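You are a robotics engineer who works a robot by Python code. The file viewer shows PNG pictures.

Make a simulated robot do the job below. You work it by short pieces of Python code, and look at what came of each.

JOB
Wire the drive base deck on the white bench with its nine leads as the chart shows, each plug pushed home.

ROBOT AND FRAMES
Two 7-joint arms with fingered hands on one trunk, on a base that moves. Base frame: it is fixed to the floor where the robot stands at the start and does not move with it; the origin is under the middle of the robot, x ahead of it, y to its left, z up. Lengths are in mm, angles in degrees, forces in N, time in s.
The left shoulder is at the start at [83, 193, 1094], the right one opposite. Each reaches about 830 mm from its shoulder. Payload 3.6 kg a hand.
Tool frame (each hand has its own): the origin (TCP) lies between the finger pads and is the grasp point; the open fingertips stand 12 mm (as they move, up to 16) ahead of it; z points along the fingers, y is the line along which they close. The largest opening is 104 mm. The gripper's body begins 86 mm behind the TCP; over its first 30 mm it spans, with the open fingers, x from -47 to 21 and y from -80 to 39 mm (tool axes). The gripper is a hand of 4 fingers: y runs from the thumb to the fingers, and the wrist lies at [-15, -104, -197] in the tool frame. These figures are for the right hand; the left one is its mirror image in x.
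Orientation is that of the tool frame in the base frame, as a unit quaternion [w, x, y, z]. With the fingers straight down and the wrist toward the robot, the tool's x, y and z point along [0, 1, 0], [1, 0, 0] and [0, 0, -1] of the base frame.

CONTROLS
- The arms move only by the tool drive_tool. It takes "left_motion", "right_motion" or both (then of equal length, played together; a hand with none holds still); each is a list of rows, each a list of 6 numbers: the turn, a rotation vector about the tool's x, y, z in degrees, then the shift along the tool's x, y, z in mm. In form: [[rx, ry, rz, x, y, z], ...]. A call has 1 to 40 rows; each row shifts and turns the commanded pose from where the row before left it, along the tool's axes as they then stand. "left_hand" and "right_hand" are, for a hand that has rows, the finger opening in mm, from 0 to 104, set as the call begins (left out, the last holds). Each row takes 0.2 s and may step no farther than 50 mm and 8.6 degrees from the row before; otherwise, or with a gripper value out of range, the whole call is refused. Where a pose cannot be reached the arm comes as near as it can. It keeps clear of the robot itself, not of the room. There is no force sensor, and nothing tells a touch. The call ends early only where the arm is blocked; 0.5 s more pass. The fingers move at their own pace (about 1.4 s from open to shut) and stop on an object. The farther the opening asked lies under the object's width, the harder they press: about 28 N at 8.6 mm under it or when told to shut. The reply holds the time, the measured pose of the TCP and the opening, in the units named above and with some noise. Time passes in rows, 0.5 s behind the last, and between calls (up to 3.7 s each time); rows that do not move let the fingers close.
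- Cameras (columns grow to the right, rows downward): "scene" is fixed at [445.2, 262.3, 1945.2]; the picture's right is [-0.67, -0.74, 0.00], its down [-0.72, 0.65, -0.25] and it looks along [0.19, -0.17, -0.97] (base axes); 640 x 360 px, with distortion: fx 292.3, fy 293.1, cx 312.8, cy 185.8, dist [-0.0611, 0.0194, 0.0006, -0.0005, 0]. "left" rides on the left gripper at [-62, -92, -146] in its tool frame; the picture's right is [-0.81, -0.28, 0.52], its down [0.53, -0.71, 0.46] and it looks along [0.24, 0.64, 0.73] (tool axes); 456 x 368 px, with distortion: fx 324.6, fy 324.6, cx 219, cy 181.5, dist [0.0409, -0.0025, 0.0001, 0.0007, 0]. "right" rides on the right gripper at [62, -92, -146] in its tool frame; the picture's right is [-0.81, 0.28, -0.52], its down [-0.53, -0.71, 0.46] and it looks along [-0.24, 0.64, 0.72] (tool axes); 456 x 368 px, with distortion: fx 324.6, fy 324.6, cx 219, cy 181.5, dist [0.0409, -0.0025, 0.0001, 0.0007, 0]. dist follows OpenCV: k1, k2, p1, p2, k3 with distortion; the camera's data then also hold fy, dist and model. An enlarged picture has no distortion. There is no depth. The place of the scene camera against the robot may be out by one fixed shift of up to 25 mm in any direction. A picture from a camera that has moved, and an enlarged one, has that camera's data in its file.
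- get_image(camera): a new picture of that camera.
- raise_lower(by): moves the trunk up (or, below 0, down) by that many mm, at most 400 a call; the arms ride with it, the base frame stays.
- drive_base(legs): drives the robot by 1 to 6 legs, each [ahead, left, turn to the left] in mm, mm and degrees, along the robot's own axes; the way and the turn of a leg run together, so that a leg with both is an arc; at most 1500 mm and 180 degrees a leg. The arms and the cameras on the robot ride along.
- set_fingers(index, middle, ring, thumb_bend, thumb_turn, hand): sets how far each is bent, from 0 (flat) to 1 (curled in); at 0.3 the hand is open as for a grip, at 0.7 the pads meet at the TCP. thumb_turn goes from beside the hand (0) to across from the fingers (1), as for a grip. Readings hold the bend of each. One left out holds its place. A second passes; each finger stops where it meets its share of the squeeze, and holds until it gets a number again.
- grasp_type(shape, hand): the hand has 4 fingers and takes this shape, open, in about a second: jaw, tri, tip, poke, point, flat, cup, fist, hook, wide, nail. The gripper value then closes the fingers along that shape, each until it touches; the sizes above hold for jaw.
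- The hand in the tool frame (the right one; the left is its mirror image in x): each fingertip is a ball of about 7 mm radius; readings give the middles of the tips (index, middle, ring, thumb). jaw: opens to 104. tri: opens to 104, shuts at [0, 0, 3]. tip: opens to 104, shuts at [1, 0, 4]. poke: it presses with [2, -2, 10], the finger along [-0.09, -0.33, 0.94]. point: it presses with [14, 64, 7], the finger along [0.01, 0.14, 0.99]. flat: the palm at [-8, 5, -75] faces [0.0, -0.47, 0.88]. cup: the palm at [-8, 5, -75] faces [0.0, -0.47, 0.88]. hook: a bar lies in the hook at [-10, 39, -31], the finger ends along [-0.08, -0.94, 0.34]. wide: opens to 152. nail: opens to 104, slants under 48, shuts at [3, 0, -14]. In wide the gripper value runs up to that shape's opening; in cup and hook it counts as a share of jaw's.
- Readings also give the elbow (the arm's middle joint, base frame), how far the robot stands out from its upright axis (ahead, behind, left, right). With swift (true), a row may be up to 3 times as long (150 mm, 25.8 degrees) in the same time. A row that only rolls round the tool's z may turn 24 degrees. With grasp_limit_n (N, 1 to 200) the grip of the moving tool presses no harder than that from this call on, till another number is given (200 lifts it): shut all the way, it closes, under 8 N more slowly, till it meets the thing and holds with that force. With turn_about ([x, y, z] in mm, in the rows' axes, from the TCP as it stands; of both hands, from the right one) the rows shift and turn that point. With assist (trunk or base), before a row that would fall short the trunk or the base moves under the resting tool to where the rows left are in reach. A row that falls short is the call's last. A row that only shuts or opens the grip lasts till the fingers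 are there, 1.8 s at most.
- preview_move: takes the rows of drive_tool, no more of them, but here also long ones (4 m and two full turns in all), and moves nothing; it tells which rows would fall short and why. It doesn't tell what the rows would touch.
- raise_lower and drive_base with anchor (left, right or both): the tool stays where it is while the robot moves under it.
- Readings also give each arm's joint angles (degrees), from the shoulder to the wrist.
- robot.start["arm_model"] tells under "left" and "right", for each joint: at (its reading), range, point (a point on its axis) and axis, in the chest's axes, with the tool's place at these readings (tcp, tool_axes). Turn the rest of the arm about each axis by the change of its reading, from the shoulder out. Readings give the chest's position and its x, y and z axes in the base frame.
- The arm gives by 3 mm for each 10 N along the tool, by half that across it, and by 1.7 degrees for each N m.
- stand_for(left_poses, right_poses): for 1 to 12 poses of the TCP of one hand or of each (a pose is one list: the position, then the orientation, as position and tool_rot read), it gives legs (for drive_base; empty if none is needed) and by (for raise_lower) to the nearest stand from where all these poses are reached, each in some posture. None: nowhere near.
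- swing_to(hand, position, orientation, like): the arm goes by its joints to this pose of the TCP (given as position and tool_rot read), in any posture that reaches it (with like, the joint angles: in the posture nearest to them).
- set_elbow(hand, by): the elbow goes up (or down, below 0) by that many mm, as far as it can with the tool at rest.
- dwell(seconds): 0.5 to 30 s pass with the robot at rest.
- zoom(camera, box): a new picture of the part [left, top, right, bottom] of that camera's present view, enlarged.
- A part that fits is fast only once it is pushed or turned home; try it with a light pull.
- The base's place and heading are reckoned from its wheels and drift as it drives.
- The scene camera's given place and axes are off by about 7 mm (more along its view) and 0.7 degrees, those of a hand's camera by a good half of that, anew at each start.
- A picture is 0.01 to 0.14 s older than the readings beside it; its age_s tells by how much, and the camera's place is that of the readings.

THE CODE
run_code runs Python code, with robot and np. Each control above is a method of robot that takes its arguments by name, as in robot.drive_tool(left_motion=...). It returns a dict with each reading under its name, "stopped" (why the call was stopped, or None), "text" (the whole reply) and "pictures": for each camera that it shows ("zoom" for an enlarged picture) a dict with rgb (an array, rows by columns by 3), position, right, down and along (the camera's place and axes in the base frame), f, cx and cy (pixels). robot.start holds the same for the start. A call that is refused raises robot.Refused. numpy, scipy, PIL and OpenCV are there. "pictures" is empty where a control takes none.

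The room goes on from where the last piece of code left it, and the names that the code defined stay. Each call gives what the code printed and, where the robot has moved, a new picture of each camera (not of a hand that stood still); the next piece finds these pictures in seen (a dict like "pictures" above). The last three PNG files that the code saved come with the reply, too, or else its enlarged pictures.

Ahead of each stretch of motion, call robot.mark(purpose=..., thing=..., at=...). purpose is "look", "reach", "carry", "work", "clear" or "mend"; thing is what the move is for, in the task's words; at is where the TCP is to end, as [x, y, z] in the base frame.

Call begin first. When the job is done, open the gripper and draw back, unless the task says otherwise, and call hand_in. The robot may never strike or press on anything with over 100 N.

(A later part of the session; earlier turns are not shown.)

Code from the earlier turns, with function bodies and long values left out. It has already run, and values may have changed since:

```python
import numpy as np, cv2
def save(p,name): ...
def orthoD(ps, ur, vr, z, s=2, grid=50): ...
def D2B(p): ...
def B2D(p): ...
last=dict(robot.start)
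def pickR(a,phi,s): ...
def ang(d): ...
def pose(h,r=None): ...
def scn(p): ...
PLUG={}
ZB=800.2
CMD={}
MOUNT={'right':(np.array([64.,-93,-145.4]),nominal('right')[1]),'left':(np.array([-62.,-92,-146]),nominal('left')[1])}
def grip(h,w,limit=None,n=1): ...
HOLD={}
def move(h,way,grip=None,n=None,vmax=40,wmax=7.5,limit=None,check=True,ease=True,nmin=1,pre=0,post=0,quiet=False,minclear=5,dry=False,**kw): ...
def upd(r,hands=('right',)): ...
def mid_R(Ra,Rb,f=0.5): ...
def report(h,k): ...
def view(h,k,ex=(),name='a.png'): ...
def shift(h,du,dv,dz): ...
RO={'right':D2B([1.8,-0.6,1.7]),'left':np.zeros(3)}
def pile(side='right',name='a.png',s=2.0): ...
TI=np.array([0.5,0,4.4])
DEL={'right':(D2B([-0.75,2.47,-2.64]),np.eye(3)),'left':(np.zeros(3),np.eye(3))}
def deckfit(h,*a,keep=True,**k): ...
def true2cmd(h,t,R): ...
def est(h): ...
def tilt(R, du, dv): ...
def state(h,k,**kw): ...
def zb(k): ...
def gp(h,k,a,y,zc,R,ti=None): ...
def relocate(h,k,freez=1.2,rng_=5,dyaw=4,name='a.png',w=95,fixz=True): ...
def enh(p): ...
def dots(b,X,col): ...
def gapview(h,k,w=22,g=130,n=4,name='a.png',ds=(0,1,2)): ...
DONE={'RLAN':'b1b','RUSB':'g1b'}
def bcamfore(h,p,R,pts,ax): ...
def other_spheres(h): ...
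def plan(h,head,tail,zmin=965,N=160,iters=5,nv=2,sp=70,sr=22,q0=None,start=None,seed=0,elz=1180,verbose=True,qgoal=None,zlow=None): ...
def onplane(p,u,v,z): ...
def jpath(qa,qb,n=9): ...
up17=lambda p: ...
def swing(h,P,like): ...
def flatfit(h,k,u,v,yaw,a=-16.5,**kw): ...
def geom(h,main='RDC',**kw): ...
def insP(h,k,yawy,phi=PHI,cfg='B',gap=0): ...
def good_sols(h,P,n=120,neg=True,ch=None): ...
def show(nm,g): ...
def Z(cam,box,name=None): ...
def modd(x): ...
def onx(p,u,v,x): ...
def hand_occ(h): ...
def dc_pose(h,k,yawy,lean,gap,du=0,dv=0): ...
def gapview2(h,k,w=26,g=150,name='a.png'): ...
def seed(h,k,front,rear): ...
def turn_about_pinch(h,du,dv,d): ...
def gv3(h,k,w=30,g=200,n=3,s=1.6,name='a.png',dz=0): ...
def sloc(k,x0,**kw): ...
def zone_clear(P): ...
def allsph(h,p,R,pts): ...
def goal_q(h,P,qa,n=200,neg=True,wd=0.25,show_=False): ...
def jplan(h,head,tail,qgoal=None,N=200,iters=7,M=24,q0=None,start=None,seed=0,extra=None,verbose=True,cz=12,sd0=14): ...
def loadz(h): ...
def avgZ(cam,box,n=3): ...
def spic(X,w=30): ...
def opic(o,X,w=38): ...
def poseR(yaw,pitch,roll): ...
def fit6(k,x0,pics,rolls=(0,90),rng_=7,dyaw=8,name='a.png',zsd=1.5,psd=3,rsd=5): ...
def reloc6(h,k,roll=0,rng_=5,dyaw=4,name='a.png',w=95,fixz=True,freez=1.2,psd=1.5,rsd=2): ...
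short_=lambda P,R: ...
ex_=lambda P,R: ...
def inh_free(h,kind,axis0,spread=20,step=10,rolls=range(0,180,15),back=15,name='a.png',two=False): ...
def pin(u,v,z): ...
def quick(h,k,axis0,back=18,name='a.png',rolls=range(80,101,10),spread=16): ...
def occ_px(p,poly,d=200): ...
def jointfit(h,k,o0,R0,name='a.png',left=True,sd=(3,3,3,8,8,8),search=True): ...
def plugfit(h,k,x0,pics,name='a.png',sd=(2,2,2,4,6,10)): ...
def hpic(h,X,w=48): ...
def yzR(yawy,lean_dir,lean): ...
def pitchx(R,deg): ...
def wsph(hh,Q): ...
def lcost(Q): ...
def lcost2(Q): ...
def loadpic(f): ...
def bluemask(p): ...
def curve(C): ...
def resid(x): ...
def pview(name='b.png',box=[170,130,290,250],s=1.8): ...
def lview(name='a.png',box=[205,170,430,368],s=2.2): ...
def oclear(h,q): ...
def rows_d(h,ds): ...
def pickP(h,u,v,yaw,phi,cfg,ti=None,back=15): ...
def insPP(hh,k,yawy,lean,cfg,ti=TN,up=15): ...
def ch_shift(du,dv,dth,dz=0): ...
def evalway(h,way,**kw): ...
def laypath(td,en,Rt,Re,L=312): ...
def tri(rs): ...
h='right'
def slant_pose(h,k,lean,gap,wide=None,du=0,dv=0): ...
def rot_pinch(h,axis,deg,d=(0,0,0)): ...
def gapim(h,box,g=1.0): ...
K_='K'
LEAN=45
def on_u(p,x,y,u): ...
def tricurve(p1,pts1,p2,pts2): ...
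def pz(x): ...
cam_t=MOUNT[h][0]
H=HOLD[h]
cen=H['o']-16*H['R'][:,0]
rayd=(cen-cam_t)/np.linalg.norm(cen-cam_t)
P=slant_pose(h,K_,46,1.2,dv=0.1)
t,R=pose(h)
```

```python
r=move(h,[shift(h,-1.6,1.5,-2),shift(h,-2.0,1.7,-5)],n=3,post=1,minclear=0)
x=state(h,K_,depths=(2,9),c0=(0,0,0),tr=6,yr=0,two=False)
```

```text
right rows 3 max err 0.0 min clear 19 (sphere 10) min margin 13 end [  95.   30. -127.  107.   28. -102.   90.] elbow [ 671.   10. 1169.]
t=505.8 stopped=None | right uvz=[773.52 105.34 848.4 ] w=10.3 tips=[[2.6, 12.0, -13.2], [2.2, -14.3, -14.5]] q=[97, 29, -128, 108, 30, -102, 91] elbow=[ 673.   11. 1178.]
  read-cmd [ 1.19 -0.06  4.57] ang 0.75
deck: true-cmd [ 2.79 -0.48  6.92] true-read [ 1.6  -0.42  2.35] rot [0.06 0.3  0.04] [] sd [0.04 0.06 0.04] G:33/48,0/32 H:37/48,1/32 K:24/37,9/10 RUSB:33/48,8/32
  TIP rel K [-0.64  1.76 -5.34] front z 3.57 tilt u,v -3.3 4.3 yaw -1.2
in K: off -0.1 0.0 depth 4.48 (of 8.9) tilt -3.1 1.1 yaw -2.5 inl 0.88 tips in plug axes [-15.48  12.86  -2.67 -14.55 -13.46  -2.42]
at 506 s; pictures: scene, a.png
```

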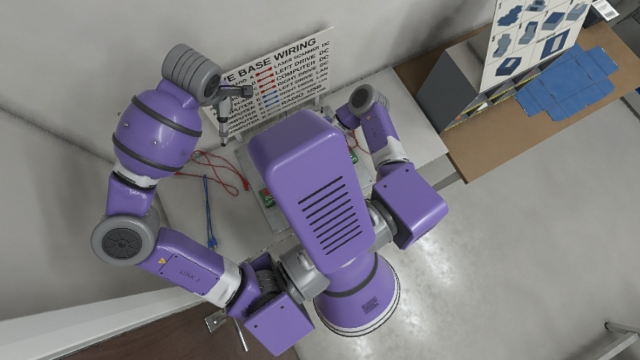

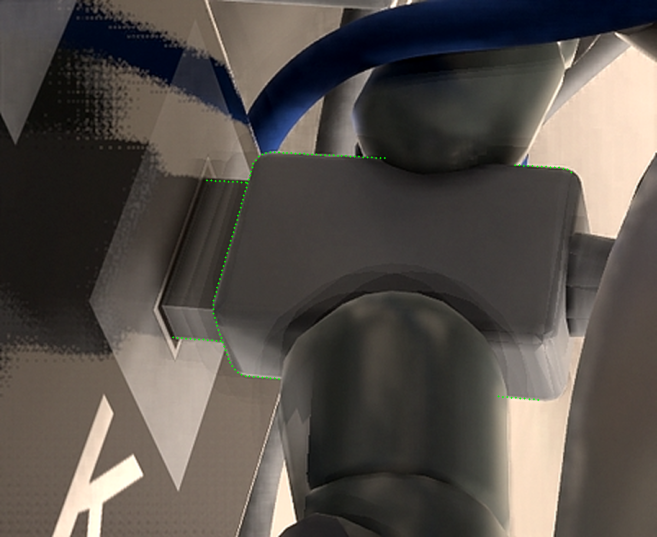

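```python
r=move(h,[shift(h,-2.5,0.2,-7.5)],n=4,pre=2,post=1,limit=200,minclear=0); print(last['right_fingertips'])
x=state(h,K_,depths=(5,9.5),c0=(0,0,0),tr=3,yr=0,two=False)
box=[186,204,230,258]; save(cv2.resize(gapim(h,box),None,fx=2.0,fy=2.0,interpolation=cv2.INTER_CUBIC),'b.png')
```

```text
right rows 4 max err 0.0 min clear 13 (sphere 10) min margin 13 end [  94.   30. -126.  106.   27. -102.   90.] elbow [ 668.   10. 1161.]
t=507.4 stopped=None | right uvz=[771.36 106.13 843.5 ] w=9.8 tips=[[2.9, 13.5, -13.1], [1.4, -12.8, -14.6]] q=[96, 29, -128, 107, 29, -103, 92] elbow=[ 671.   13. 1169.]
  read-cmd [1.53 0.53 7.17] ang 1.03
[[2.9, 13.5, -13.1], [-8.7, -3.2, -58.9], [-25.5, -3.9, -65.1], [1.4, -12.8, -14.6]]
deck: true-cmd [ 3.9  -0.07  9.33] true-read [ 2.37 -0.6   2.15] rot [ 0.07  0.19 -0.06] [] sd [0.05 0.07 0.04] G:35/48,0/32 H:35/48,2/32 K:30/37 RUSB:28/48,8/32
  TIP rel K [-1.57  0.73 -9.58] front z -0.64 tilt u,v -2.7 1.1 yaw -2.5
in K: off -0.0 -0.1 depth 9.02 (of 8.9) tilt -0.4 0.5 yaw -4.2 inl 0.89 tips in plug axes [-14.16  13.76  -3.73 -15.23 -12.56  -2.12]
at 507 s; pictures: scene, right, a.png, b.png
```

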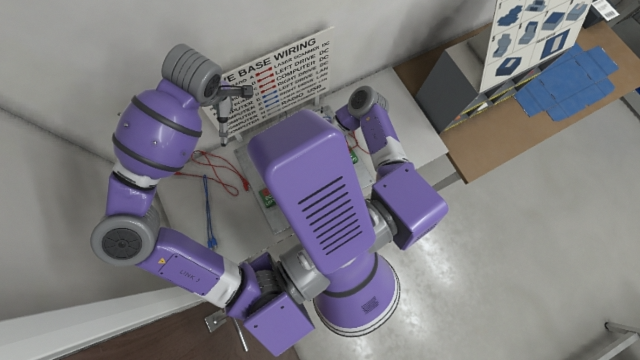

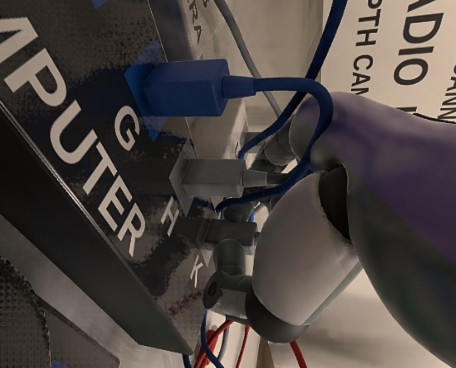

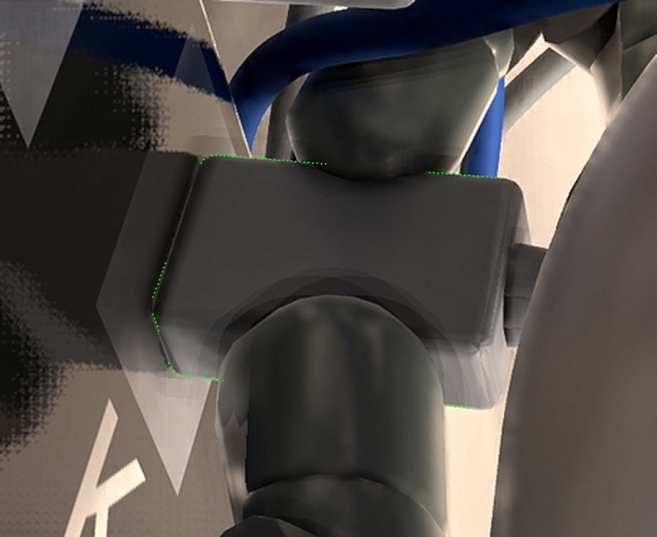

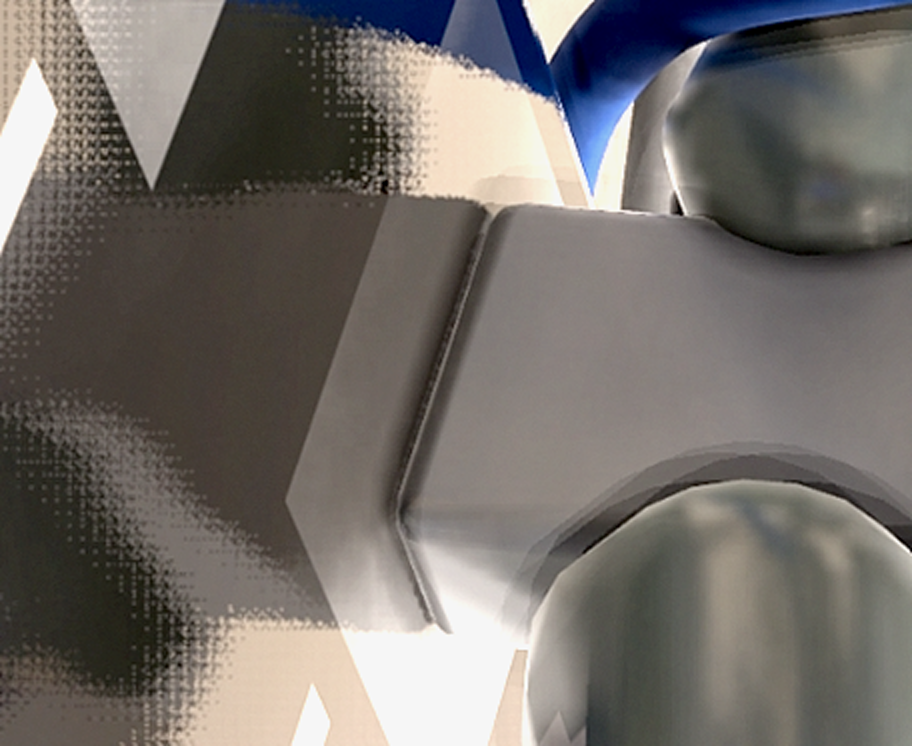

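```python
robot.mark(purpose='work',thing='grey USB plug in K (light pull)',at=shift(h,3.6,0,9.3)[0].round().tolist())
r=move(h,[shift(h,3.6,0,9.3)],n=3,post=1,minclear=0); print(last['right_fingertips'])
x=state(h,K_,depths=(5,9.5),c0=(0,0,0),tr=3,yr=0,two=False,name=None)
save(cv2.resize(gapim(h,box),None,fx=2.0,fy=2.0,interpolation=cv2.INTER_CUBIC),'b.png')
```

```text
right rows 3 max err 0.0 min clear 16 (sphere 10) min margin 12 end [  96.   30. -126.  107.   28. -103.   89.] elbow [ 670.    9. 1169.]
t=508.5 stopped=None | right uvz=[773.98 105.15 846.3 ] w=8.2 tips=[[3.7, 11.4, -12.2], [2.9, -14.6, -14.4]] q=[97, 29, -128, 108, 29, -102, 91] elbow=[ 672.   13. 1177.]
  read-cmd [ 0.55 -0.45  0.67] ang 0.27
[[3.7, 11.4, -12.2], [-8.7, -3.2, -58.9], [-25.5, -3.9, -65.1], [2.9, -14.6, -14.4]]
deck: true-cmd [ 1.22 -0.59  2.11] true-read [ 0.66 -0.14  1.44] rot [ 0.04  0.31 -0.1 ] [] sd [0.05 0.06 0.04] G:35/48,0/32 H:36/48,0/32 K:26/37,10/19 RUSB:32/48,9/32
  TIP rel K [ 0.55 -0.58 -6.92] front z 2.02 tilt u,v -1.3 0.4 yaw -4.0
in K: off -0.2 -0.2 depth 8.76 (of 8.9) tilt -0.9 1.0 yaw -3.5 inl 0.88 tips in plug axes [-14.62  12.73  -3.11 -15.84 -13.35  -2.77]
at 509 s; pictures: scene, b.png
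```

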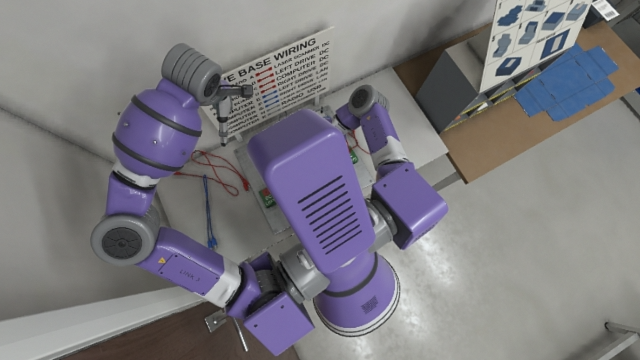

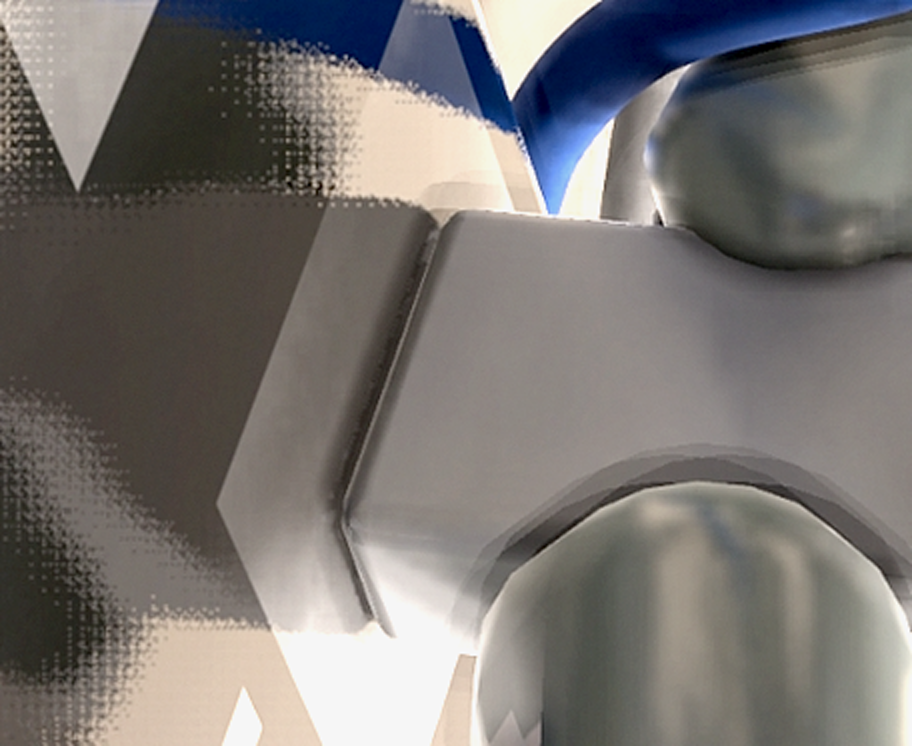

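```python
r=move(h,[shift(h,-2.4,0,-6.5)],n=2,minclear=0)
DONE['K']='g2a'
robot.mark(purpose='clear',thing='grey USB plug in K',at=shift(h,-10,60,85)[0].round().tolist())
r=move(h,[shift(h,1.5,0,4.5)],n=2,pre=1,post=1,grip=23,minclear=0)
r=move(h,[shift(h,0,10,14),shift(h,-3,28,42),shift(h,-10,55,80)],vmax=18,minclear=0,post=1)
save(cv2.resize(gapim(h,[0,100,240,330]),None,fx=2.2,fy=2.2,interpolation=cv2.INTER_CUBIC),'a.png')
save(cv2.resize(gapim('left',[300,0,456,170]),None,fx=2,fy=2,interpolation=cv2.INTER_CUBIC),'c.png')
```

```text
right rows 2 max err 0.0 min clear 15 (sphere 10) min margin 13 end [  95.   30. -127.  107.   28. -102.   90.] elbow [ 670.   11. 1165.]
t=509.3 stopped=None | right uvz=[774.   105.47 845.8 ] w=7.7 tips=[[3.7, 11.4, -12.2], [1.7, -14.2, -15.4]] q=[96, 29, -128, 107, 29, -103, 91] elbow=[ 675.   15. 1168.]
  read-cmd [ 2.98 -0.14  6.67] ang 0.90
right rows 2 max err 0.0 min clear 17 (sphere 10) min margin 13 end [  95.   30. -126.  107.   28. -102.   89.] elbow [ 670.   10. 1169.]
t=511.2 stopped=None | right uvz=[771.49 104.41 844.5 ] w=23.1 tips=[[1.8, 19.0, -12.9], [2.3, -19.0, -15.3]] q=[96, 29, -128, 108, 29, -103, 91] elbow=[ 672.   13. 1172.]
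  read-cmd [-1.04 -1.19  0.87] ang 0.43
right rows 7 max err 0.0 min clear 28 (sphere 10) min margin 10 end [ 114.   17. -133.  115.   50. -104.   99.] elbow [ 698.   76. 1257.]
t=513.1 stopped=None | right uvz=[761.92 160.8  925.4 ] w=23.1 tips=[[2.1, 18.8, -13.9], [2.3, -19.0, -15.3]] q=[103, 24, -120, 115, 40, -113, 90] elbow=[ 689.   38. 1208.]
  read-cmd [-0.61  0.19  1.77] ang 0.43
at 513 s; pictures: scene, right, a.png, c.png
```

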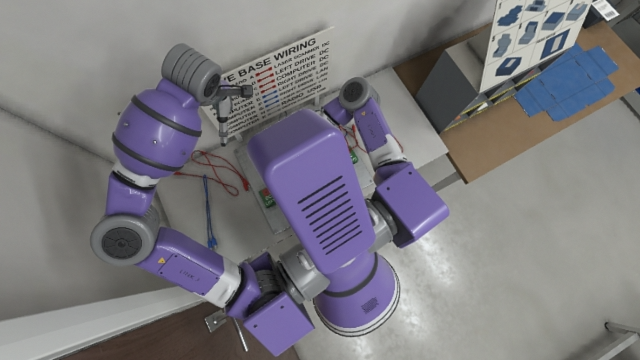

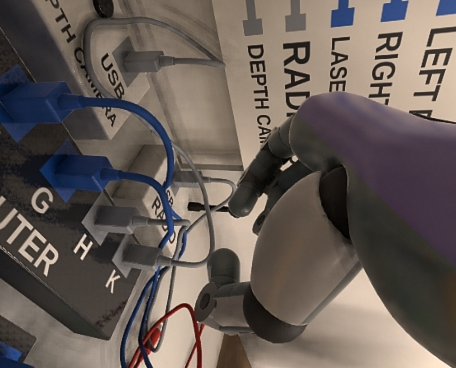

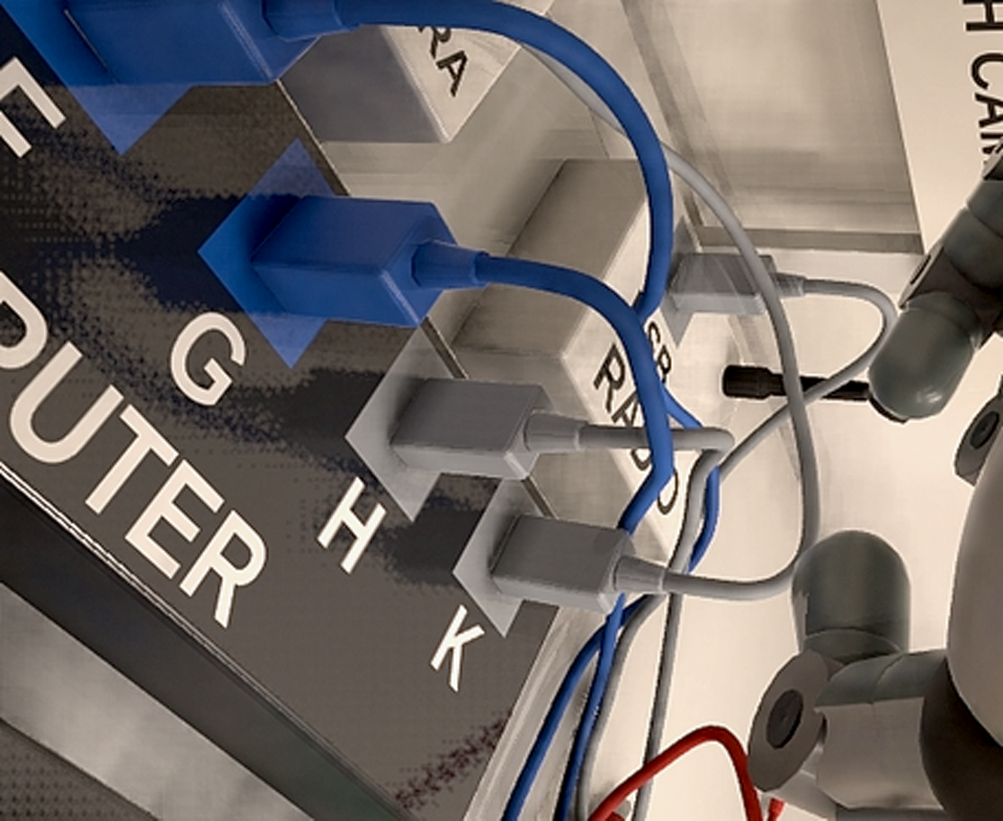

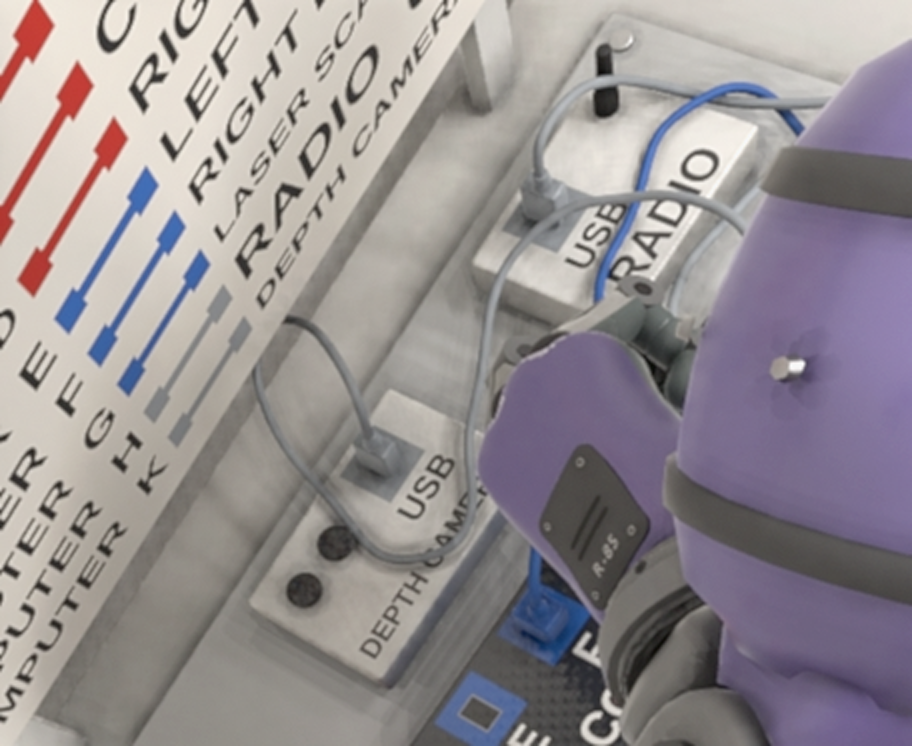

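```python
T=pile('left','c.png',2.0)
p=scn(avgZ('scene',[197,232,229,252],4)); save(cv2.resize(np.clip(p['rgb']*1.8,0,255).astype(np.uint8),None,fx=1.6,fy=1.6,interpolation=cv2.INTER_CUBIC),'b.png'); PS=p
```

```text
at 513 s; pictures: c.png, b.png
```

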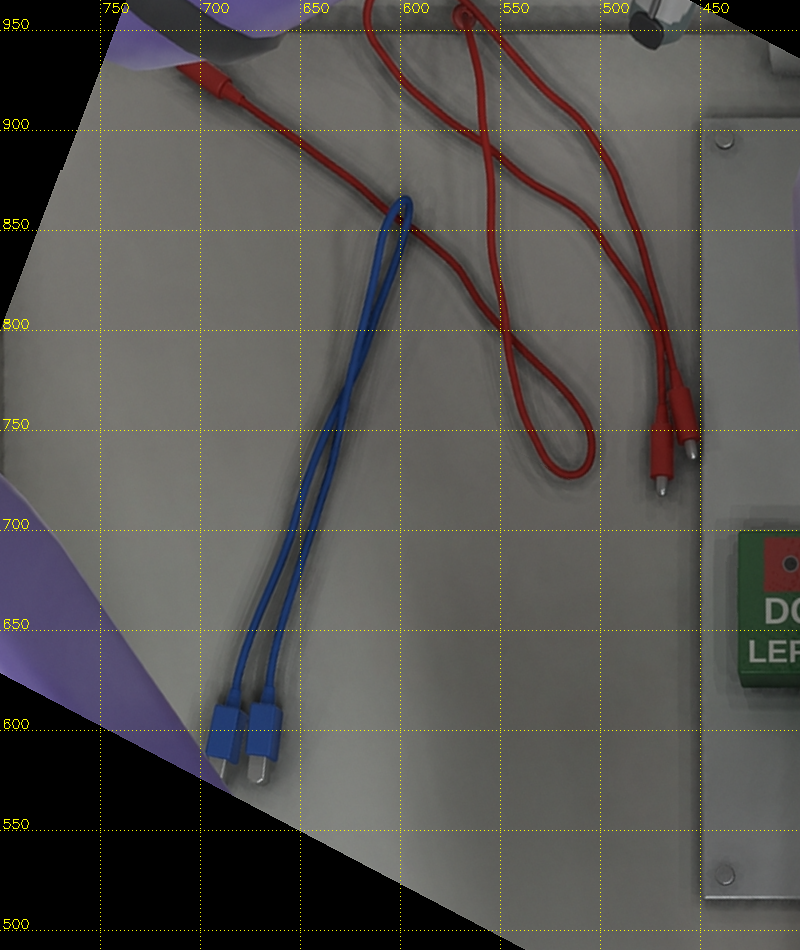

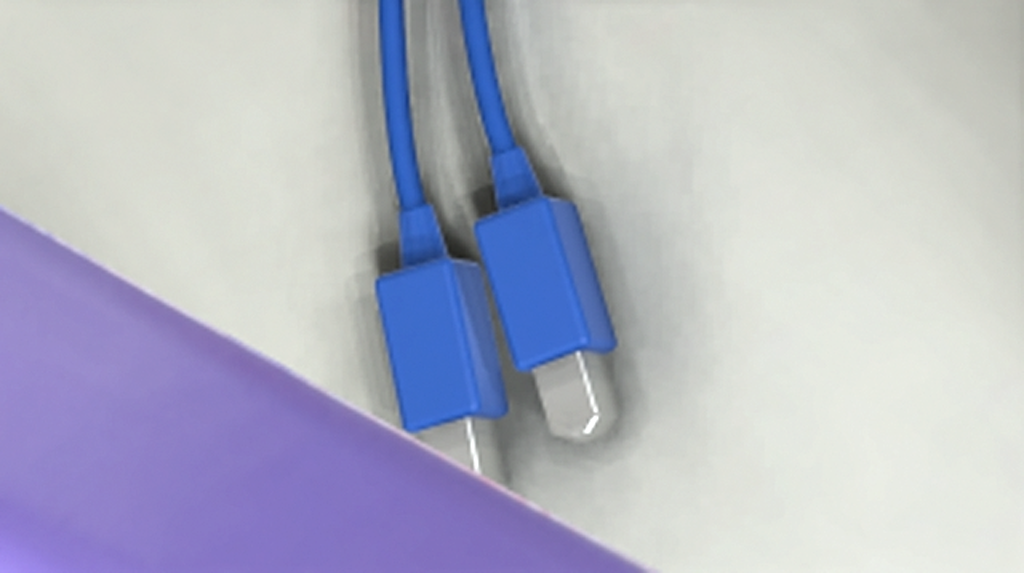

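```python
xa=fit6('b3a',[586,668,172],[PS],rolls=(90,),name='a.png')[0]; xb=fit6('b3b',[585,688,170],[PS],rolls=(90,),name='b.png')[0]
PLUG['b3a']=xa[:4].copy(); PLUG['b3b']=xb[:4].copy()
for phi in [47,60,70,80,90]:
    s=''
    for nm,ch in [('here',None),('+25,+4',ch_shift(0,25,4)),('+15,+30,+8',ch_shift(15,30,8))]:
        g=good_sols(h,pickP(h,*xa[:2],xa[3],phi,'B'),n=80,ch=ch); s+=' %s:%s'%(nm,'--' if g is None else '%s m%.0f'%(g[0].round(),g[1]))
    print(phi,s)
for kk in ['E','LLAN']:
    for lean in [47,55,60]:
        show('%s front %d'%(kk,lean),good_sols(h,insP(h,kk,90,lean),n=60))
    show('%s left 55'%kk,good_sols(h,insP(h,kk,0,55),n=60))
```

```text
b3a roll 90 [584.91 668.29 807.81 173.12   0.1   89.39] score 0.49 0.71
b3b roll 90 [583.86 688.05 808.14 168.02   0.67  89.15] score 0.50 0.61
47  here:-- +25,+4:-- +15,+30,+8:[ 72. -12. -91.  38. 122. -47. -33.] m11
60  here:-- +25,+4:[ 74. -15. -93.  44. 105. -42. -23.] m8 +15,+30,+8:[ 72.  -7. -91.  57.  95. -39. -12.] m16
70  here:-- +25,+4:[ 67. -13. -83.  56.  72. -45.  -8.] m10 +15,+30,+8:[ 66.  -6. -81.  66.  65. -46.   1.] m17
80  here:-- +25,+4:[ 69. -12. -87.  64.  56. -45.   6.] m11 +15,+30,+8:[ 72.  -6. -92.  72.  53. -43.  17.] m17
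90  here:[ 66. -22. -89.  57.  43. -46.   7.] m1 +25,+4:[ 67. -12. -89.  70.  39. -49.  14.] m11 +15,+30,+8:[ 68.  -7. -90.  77.  35. -51.  22.] m16
   E front 47 [ 10.   5. -12. 118.  29. -57. -90.] m26 cl39 el[370.  90. 941.]
   E front 55 [ 13.  23. -27. 117.  20. -37. -70.] m27 cl29 el[393.   3. 960.]
   E front 60 [   5.    7.  -15.  116.   30.  -38. -100.] m28 cl16 el[340.  73. 946.]
   E left 55 [  42.  -10.  -50.   74.  -52. -107.   25.] m8 cl38 el[511. 204. 981.]
   LLAN front 47 [ -3.   2. -27. 126.   8. -50. -80.] m18 cl45 el[292. 102. 955.]
   LLAN front 55 [ -5.   6. -30. 125.   3. -38. -79.] m19 cl38 el[283.  81. 959.]
   LLAN front 60 [  5.  22. -46. 123. -22. -35. -42.] m21 cl32 el[347.   9. 960.]
   LLAN left 55 [  31.  -20.  -55.   73.  -65. -112.   27.] m3 cl38 el[444. 250. 978.]
at 513 s; pictures: a.png, b.png
```

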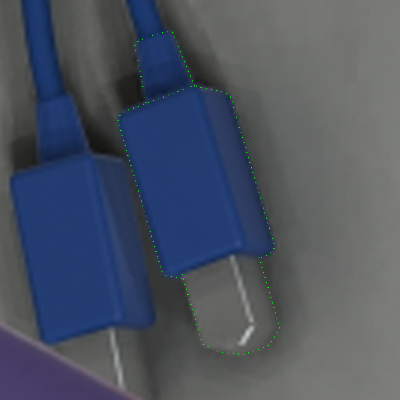

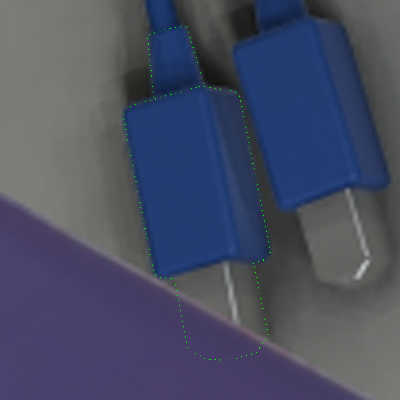

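```python
pp=scn(avgZ('scene',[190,205,235,250],3)); O=orthoD([pp],(590,760),(610,710),802.5,5,grid=10); save(np.clip(np.array(O['rgb'] if isinstance(O,dict) else O)*1.4,0,255).astype(np.uint8),'a.png')
for (u,v,yw) in [(635,662,172),(660,657,165),(690,649,163)]:
    s=''
    for yw2 in [yw,yw-20,yw-35]:
      for phi in [75,90,105]:
        R=pitchx(pickR(ang(yw2),phi,1),6); g=good_sols(h,(D2B([u,v,ZB+7])-R@TI,R),n=60); s+=' y%d/p%d:%s'%(yw2,phi,'--' if g is None else '%.0f'%g[1])
    print((u,v),s)
```

```text
(635, 662)  y172/p75:4 y172/p90:6 y172/p105:5 y152/p75:8 y152/p90:4 y152/p105:-- y137/p75:8 y137/p90:1 y137/p105:--
(660, 657)  y165/p75:5 y165/p90:6 y165/p105:4 y145/p75:9 y145/p90:4 y145/p105:-- y130/p75:8 y130/p90:-- y130/p105:--
(690, 649)  y163/p75:5 y163/p90:6 y163/p105:4 y143/p75:9 y143/p90:5 y143/p105:-- y128/p75:8 y128/p90:-- y128/p105:--
at 513 s; pictures: a.png
```

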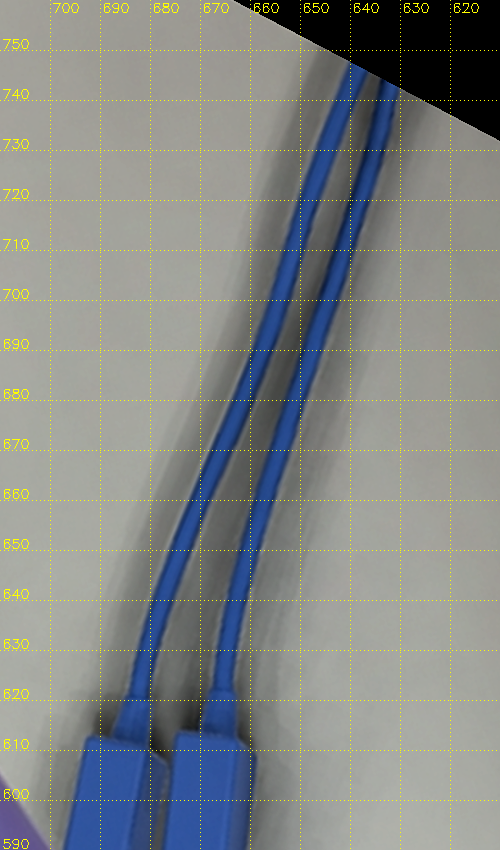

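```python
k='b3a'; PLUG[k][1]-=2.3; PLUG['b3b'][1]-=2.3
DEL[h]=(D2B([1.4,-0.4,1.2]),np.eye(3))
for yw,phi,pt in [(155,70,3),(150,65,3),(145,65,3),(150,55,3),(145,55,3),(145,47,3)]:
    R=pitchx(pickR(ang(yw),phi,1),pt); g=good_sols(h,(D2B([626,661,ZB+8])-R@TI,R),n=80); show('%d %d'%(yw,phi),g)
Rb=pitchx(pickR(ang(150),62,1),3)
Pb=lambda u,v,z,R=None:true2cmd(h,D2B([u,v,ZB+z])-(Rb if R is None else R)@TI,Rb if R is None else R)
tail=[Pb(645,625,95)]
way=jplan(h,[shift(h,-8,35,30)],tail,extra=short_,iters=8); print(evalway(h,way+[Pb(628,658,30),Pb(626,661,8)],vmax=40)); print(np.array([B2D(p[0]) for p in way]).round())
```

```text
155 70 [ 66. -16. -87.  57.  54. -36.  20.] m7 cl43 el[ 588.  248. 1056.]
   150 65 [ 63. -14. -82.  58.  51. -36.  23.] m9 cl39 el[ 579.  240. 1042.]
   145 65 [ 67. -13. -91.  61.  45. -33.  42.] m10 cl39 el[ 594.  235. 1053.]
   150 55 [ 66. -14. -87.  52.  78. -29.   9.] m9 cl30 el[ 591.  238. 1053.]
   145 55 [ 66. -12. -90.  57.  66. -26.  27.] m11 cl30 el[ 595.  229. 1050.]
   145 47 [ 58. -13. -74.  51.  76. -31.   4.] m10 cl21 el[ 566.  231. 1026.]
cost 33.3 pen(marg,sing,clear,cords,other,body,cam) [0.  0.  0.  0.9 0.  0.  0. ] from [ 119.   10. -132.  115.   59. -103.  101.] to [ 81.  -3. -93.  78.  61. -36.  41.]
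{'n': 18, 'err': np.float64(0.0), 'clear': 35, 'marg': 9, 'q6': 25, 'oc': 87, 'cam': 0, 'dq': 8, 'end': array([  73.,  -14., -100.,   56.,   68.,  -25.,   30.])}
[[755. 196. 954.]
 [732. 266. 960.]
 [711. 321. 967.]
 [694. 364. 970.]
 [682. 400. 970.]
 [674. 430. 965.]
 [670. 457. 955.]
 [668. 481. 942.]
 [667. 505. 926.]
 [664. 530. 911.]
 [660. 557. 899.]
 [653. 589. 893.]
 [646. 624. 898.]]
at 513 s; pictures: none, as the robot has not moved
```

```python
robot.mark(purpose='reach',thing='blue LAN lead, first plug',at=Pb(626,661,8)[0].round().tolist())
r=move(h,way,vmax=40)
r=robot.grasp_type(shape='tip',hand=h); upd(r,hands=(h,))
r=move(h,[Pb(630,652,55),Pb(627,660,36)],grip=12,vmax=12,post=1,limit=8)
print(last['right_fingertips'])
x=reloc6(h,k,90,name='a.png',w=130,rng_=5,dyaw=4); pview('b.png',box=[190,215,245,255])
```

```text
right rows 16 max err 0.0 min clear 117 (sphere 9) min margin 10 end [ 86.  -3. -99.  78.  64. -31.  45.] elbow [ 662.  192. 1127.]
t=516.9 stopped=None | right uvz=[645.27 624.56 899.9 ] w=23.1 tips=[[2.1, 18.8, -13.9], [2.3, -19.0, -15.3]] q=[80, -3, -91, 79, 60, -38, 40] elbow=[ 650.  188. 1099.]
  read-cmd [-0.38  0.61  2.26] ang 0.21
t=517.8 stopped=None | right uvz=[645.32 624.36 899.6 ] w=97.1 tips=[[-0.2, 55.9, 3.3], [0.9, -58.0, 2.4]] q=[80, -3, -91, 79, 60, -38, 41] elbow=[ 648.  186. 1099.]
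right rows 8 max err 0.0 min clear 63 (sphere 9) min margin 11 end [ 72. -12. -92.  63.  60. -32.  32.] elbow [ 613.  231. 1071.]
t=520.1 stopped=None | right uvz=[627.94 659.24 839.6 ] w=12.0 tips=[[0.0, 11.3, 4.0], [-0.2, -12.8, 3.3]] q=[73, -12, -93, 63, 61, -31, 34] elbow=[ 614.  231. 1075.]
  read-cmd [0.28 0.3  0.96] ang 0.11
[[0.0, 11.3, 4.0], [-9.3, -3.8, -47.0], [-24.9, -7.4, -55.3], [-0.2, -12.8, 3.3]]
b3a [586.44 666.16 810.65 172.82   0.17  89.1 ] dz 2.49 +- 0.40 score 0.65 0.9 tips(a,left,up) [-46.21  -8.99  34.15 -36.78  13.2   33.56]
at 520 s; pictures: scene, right, a.png, b.png
```

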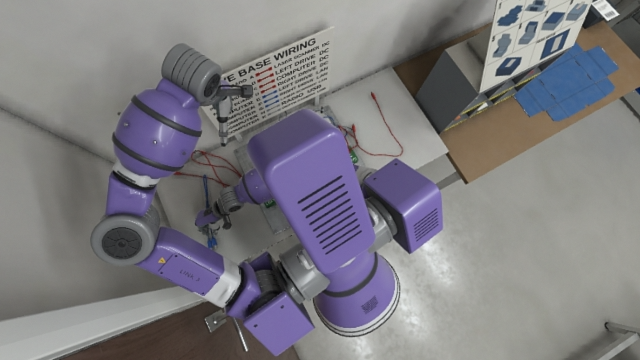

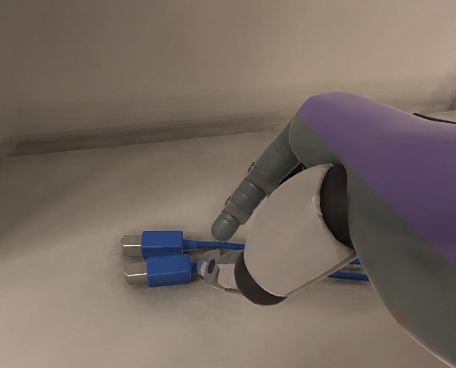

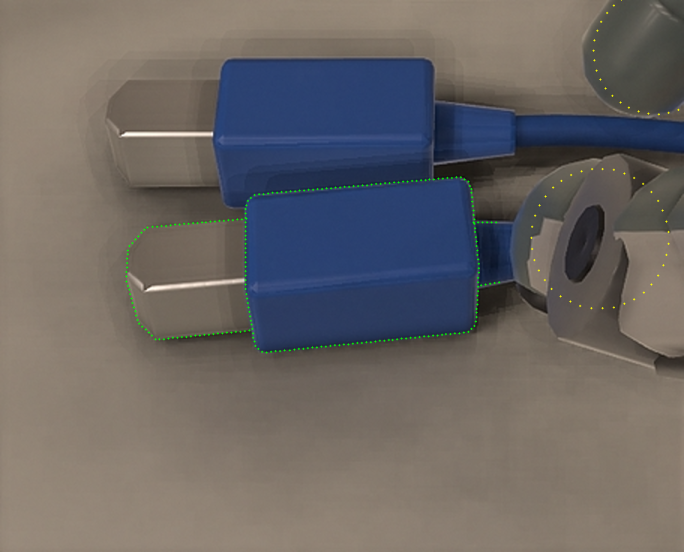

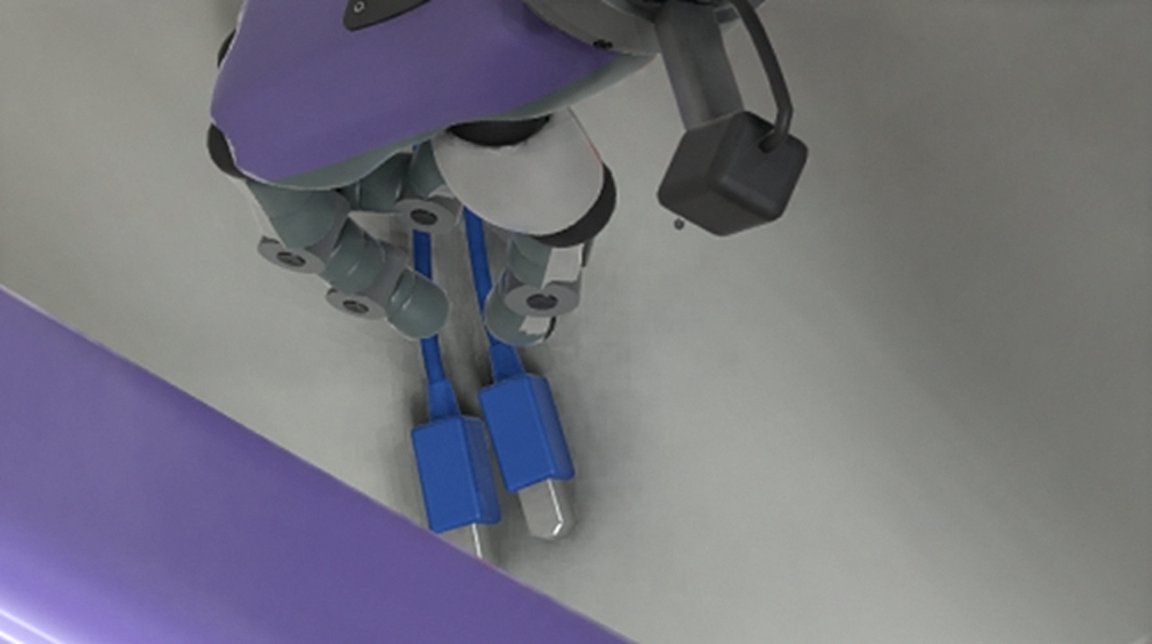

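```python
mid_now=B2D(est(h)[0]+est(h)[1]@TI); print(mid_now)
u0,v0=mid_now[:2]+B2D(2.5*ang(172.8))[:2]+[0,-0.3]
r=move(h,[Pb(u0,v0,18),Pb(u0,v0,8.8)],vmax=10,minclear=-50)
r=grip(h,0,limit=8); print(last['right_fingertips'])
save(cv2.resize(gapim(h,[130,180,270,290]),None,fx=1.8,fy=1.8,interpolation=cv2.INTER_CUBIC),'a.png'); pview('b.png',box=[190,220,240,255])
```

```text
[627.   660.   833.71]
right rows 4 max err 0.0 min clear 38 (sphere 9) min margin 10 end [ 69. -13. -92.  58.  62. -29.  28.] elbow [ 602.  237. 1061.]
t=521.4 stopped=None | right uvz=[626.05 658.56 815.2 ] w=11.5 tips=[[0.7, 11.6, 3.8], [-0.2, -13.8, 3.4]] q=[69, -13, -92, 58, 62, -30, 27] elbow=[ 601.  238. 1061.]
  read-cmd [ 0.87 -0.41  1.26] ang 0.11
t=522.5 stopped=None | right uvz=[626.39 658.44 815.3 ] w=0.0 tips=[[2.1, 2.3, 4.2], [-0.1, -10.2, 2.6]] q=[69, -13, -92, 58, 62, -30, 27] elbow=[ 601.  238. 1061.]
[[2.1, 2.3, 4.2], [-9.3, -3.8, -47.0], [-25.6, -6.8, -55.5], [-0.1, -10.2, 2.6]]
at 523 s; pictures: scene, right, a.png, b.png
```

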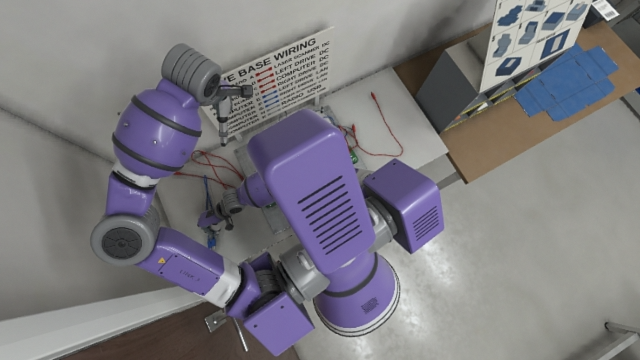

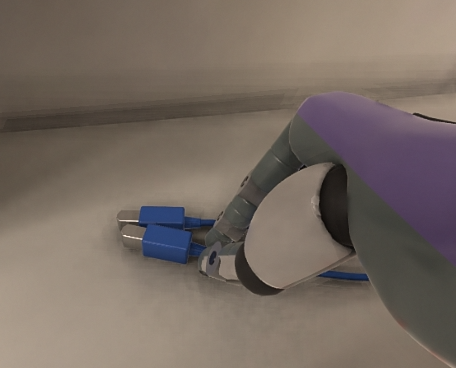

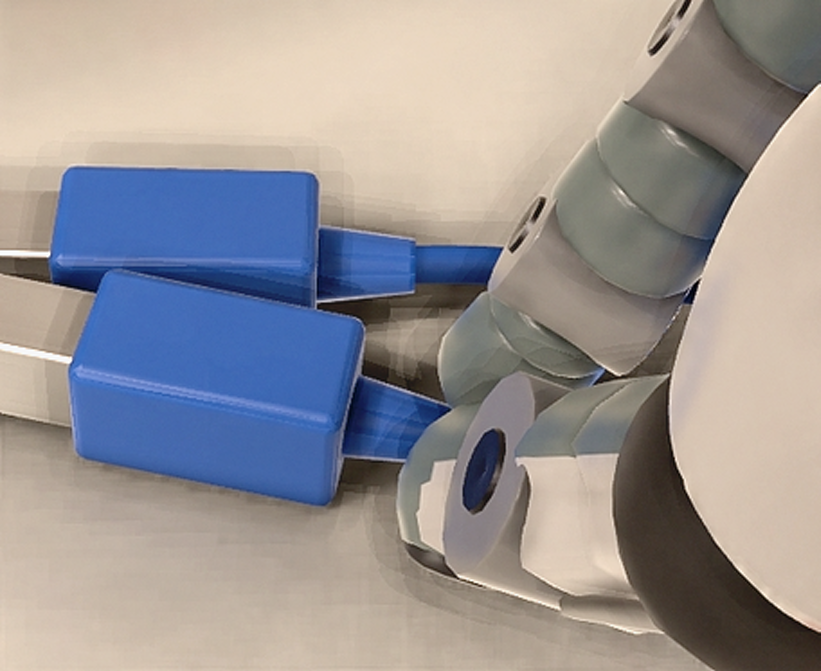

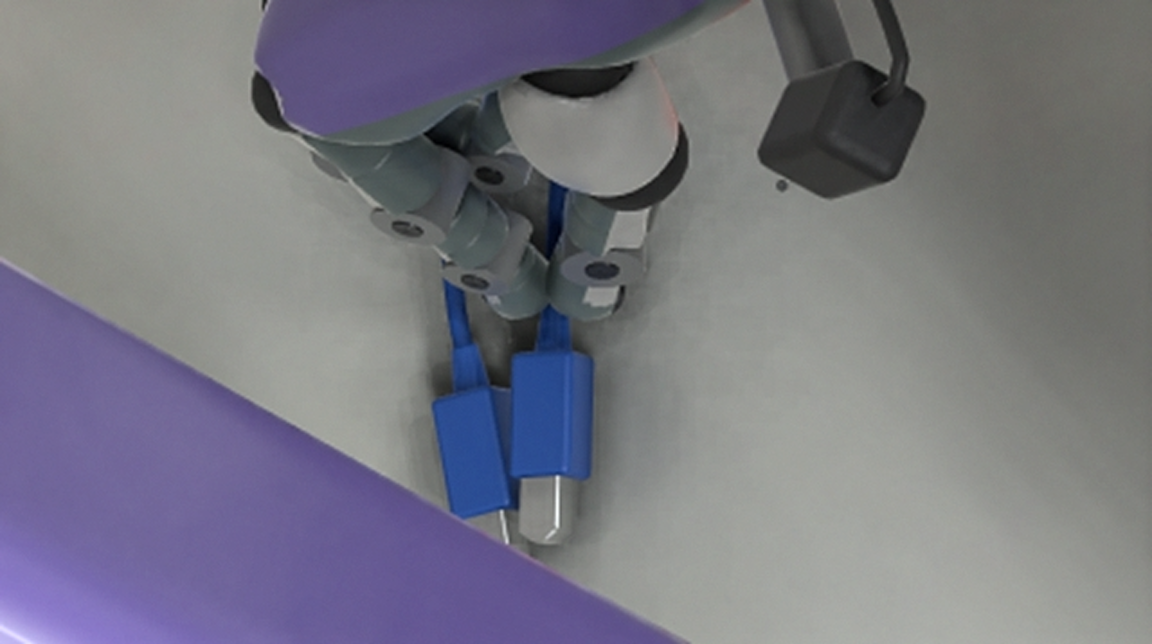

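```python
R2=pitchx(pickR(ang(143),58,1),2)
w=[Pb(u0,v0-3,7.6),Pb(u0+6,v0-30,7.4,mid_R(Rb,R2)),Pb(u0+18,v0-62,7.4,R2)]
robot.mark(purpose='carry',thing='blue LAN plug (slide it into reach, clear of its twin)',at=w[-1][0].round().tolist())
r=move(h,w,vmax=12,minclear=-50,post=1)
save(cv2.resize(gapim(h,[130,180,270,290]),None,fx=1.8,fy=1.8,interpolation=cv2.INTER_CUBIC),'a.png'); pview('b.png',box=[195,200,255,255])
```

```text
right rows 7 max err 0.0 min clear 33 (sphere 9) min margin 11 end [ 66.   1. -88.  74.  53. -31.  38.] elbow [ 611.  163. 1039.]
t=524.6 stopped=None | right uvz=[644.23 597.15 814.  ] w=0.0 tips=[[2.3, 0.9, 3.4], [-0.8, -6.2, 4.1]] q=[66, 1, -88, 74, 53, -31, 38] elbow=[ 612.  164. 1039.]
  read-cmd [1.   0.51 1.64] ang 0.07
at 525 s; pictures: scene, right, a.png, b.png
```

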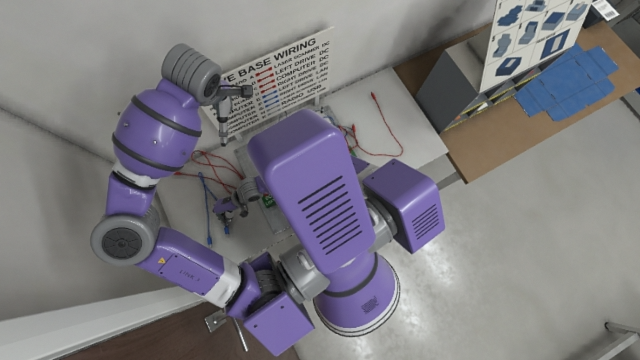

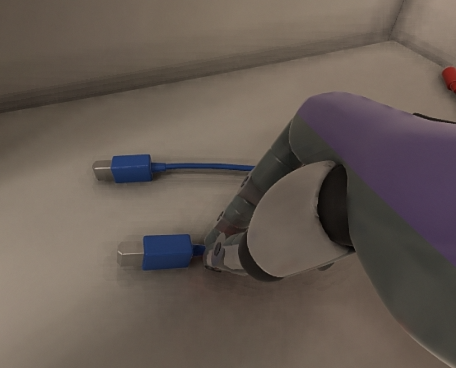

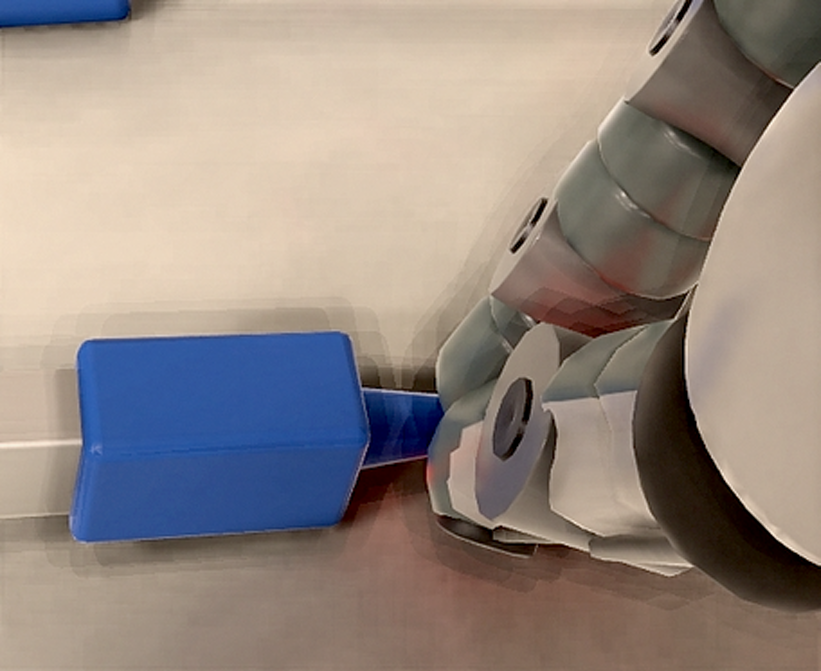

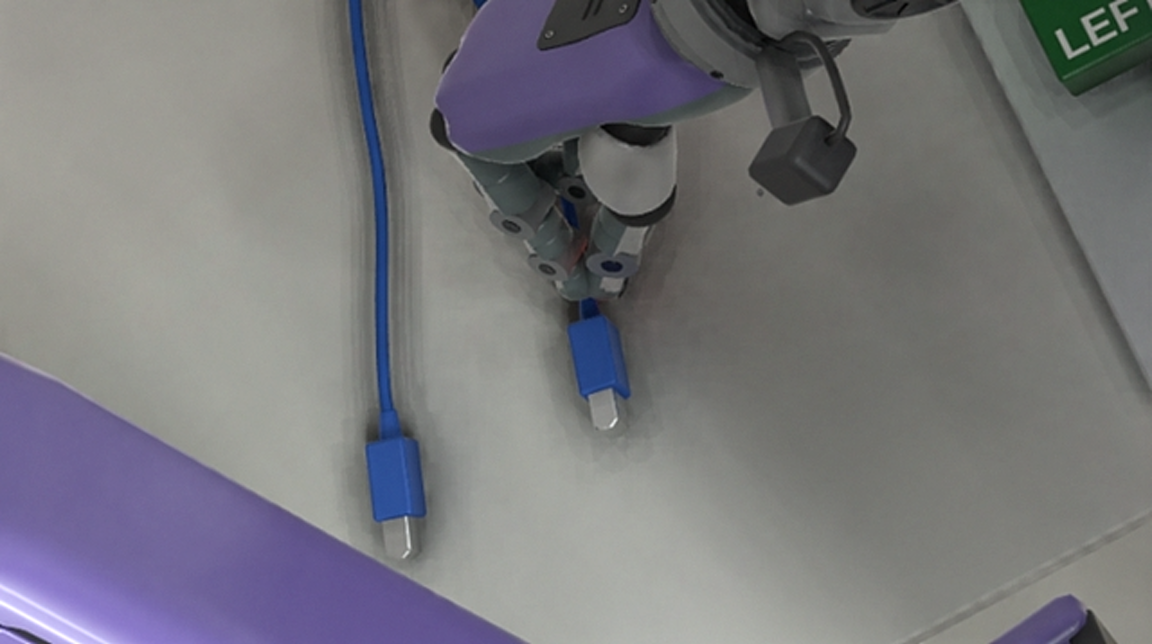

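```python
robot.mark(purpose='reach',thing='blue LAN lead, first plug',at=shift(h,-22,6,1)[0].round().tolist())
r=move(h,[shift(h,0,-1,2)],n=1,pre=2,grip=23,post=1,minclear=-50)
seed(h,k,(143,253),(192,251))
x=reloc6(h,k,90,name='a.png',w=130,rng_=6,dyaw=8,psd=4,rsd=4); pview('b.png',box=[195,200,255,255])
for phi in [47,52,57]: show(str(phi),good_sols(h,gp(h,k,-15.5,0,8.6,pickR(ang(PLUG[k][3]),phi,1)),n=80))
```

```text
right rows 1 max err 0.0 min clear 35 (sphere 9) min margin 24 end [ 66.   1. -88.  74.  53. -31.  39.] elbow [ 612.  162. 1040.]
t=526.5 stopped=None | right uvz=[643.41 597.14 816.  ] w=20.6 tips=[[0.2, 18.1, 4.6], [0.0, -19.8, 3.3]] q=[66, 1, -88, 74, 53, -31, 39] elbow=[ 614.  161. 1041.]
  read-cmd [0.18 1.51 1.64] ang 0.09
seed [601.97 609.73 806.66 160.84]
b3a [608.26 607.79 808.31 155.65  -1.05  90.22] dz 0.16 +- 1.09 score 0.05 0.09 tips(a,left,up) [-40.09 -21.85   9.45 -31.94  15.18   9.32]
   47 [ 70.  -5. -91.  56. 108. -34. -12.] m18 cl23 el[ 618.  195. 1056.]
   52 [ 71.  -4. -92.  61.  97. -32.  -2.] m19 cl29 el[ 622.  191. 1059.]
   57 [ 69.  -4. -89.  65.  81. -35.   8.] m19 cl33 el[ 618.  188. 1054.]
at 527 s; pictures: scene, right, a.png, b.png
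```

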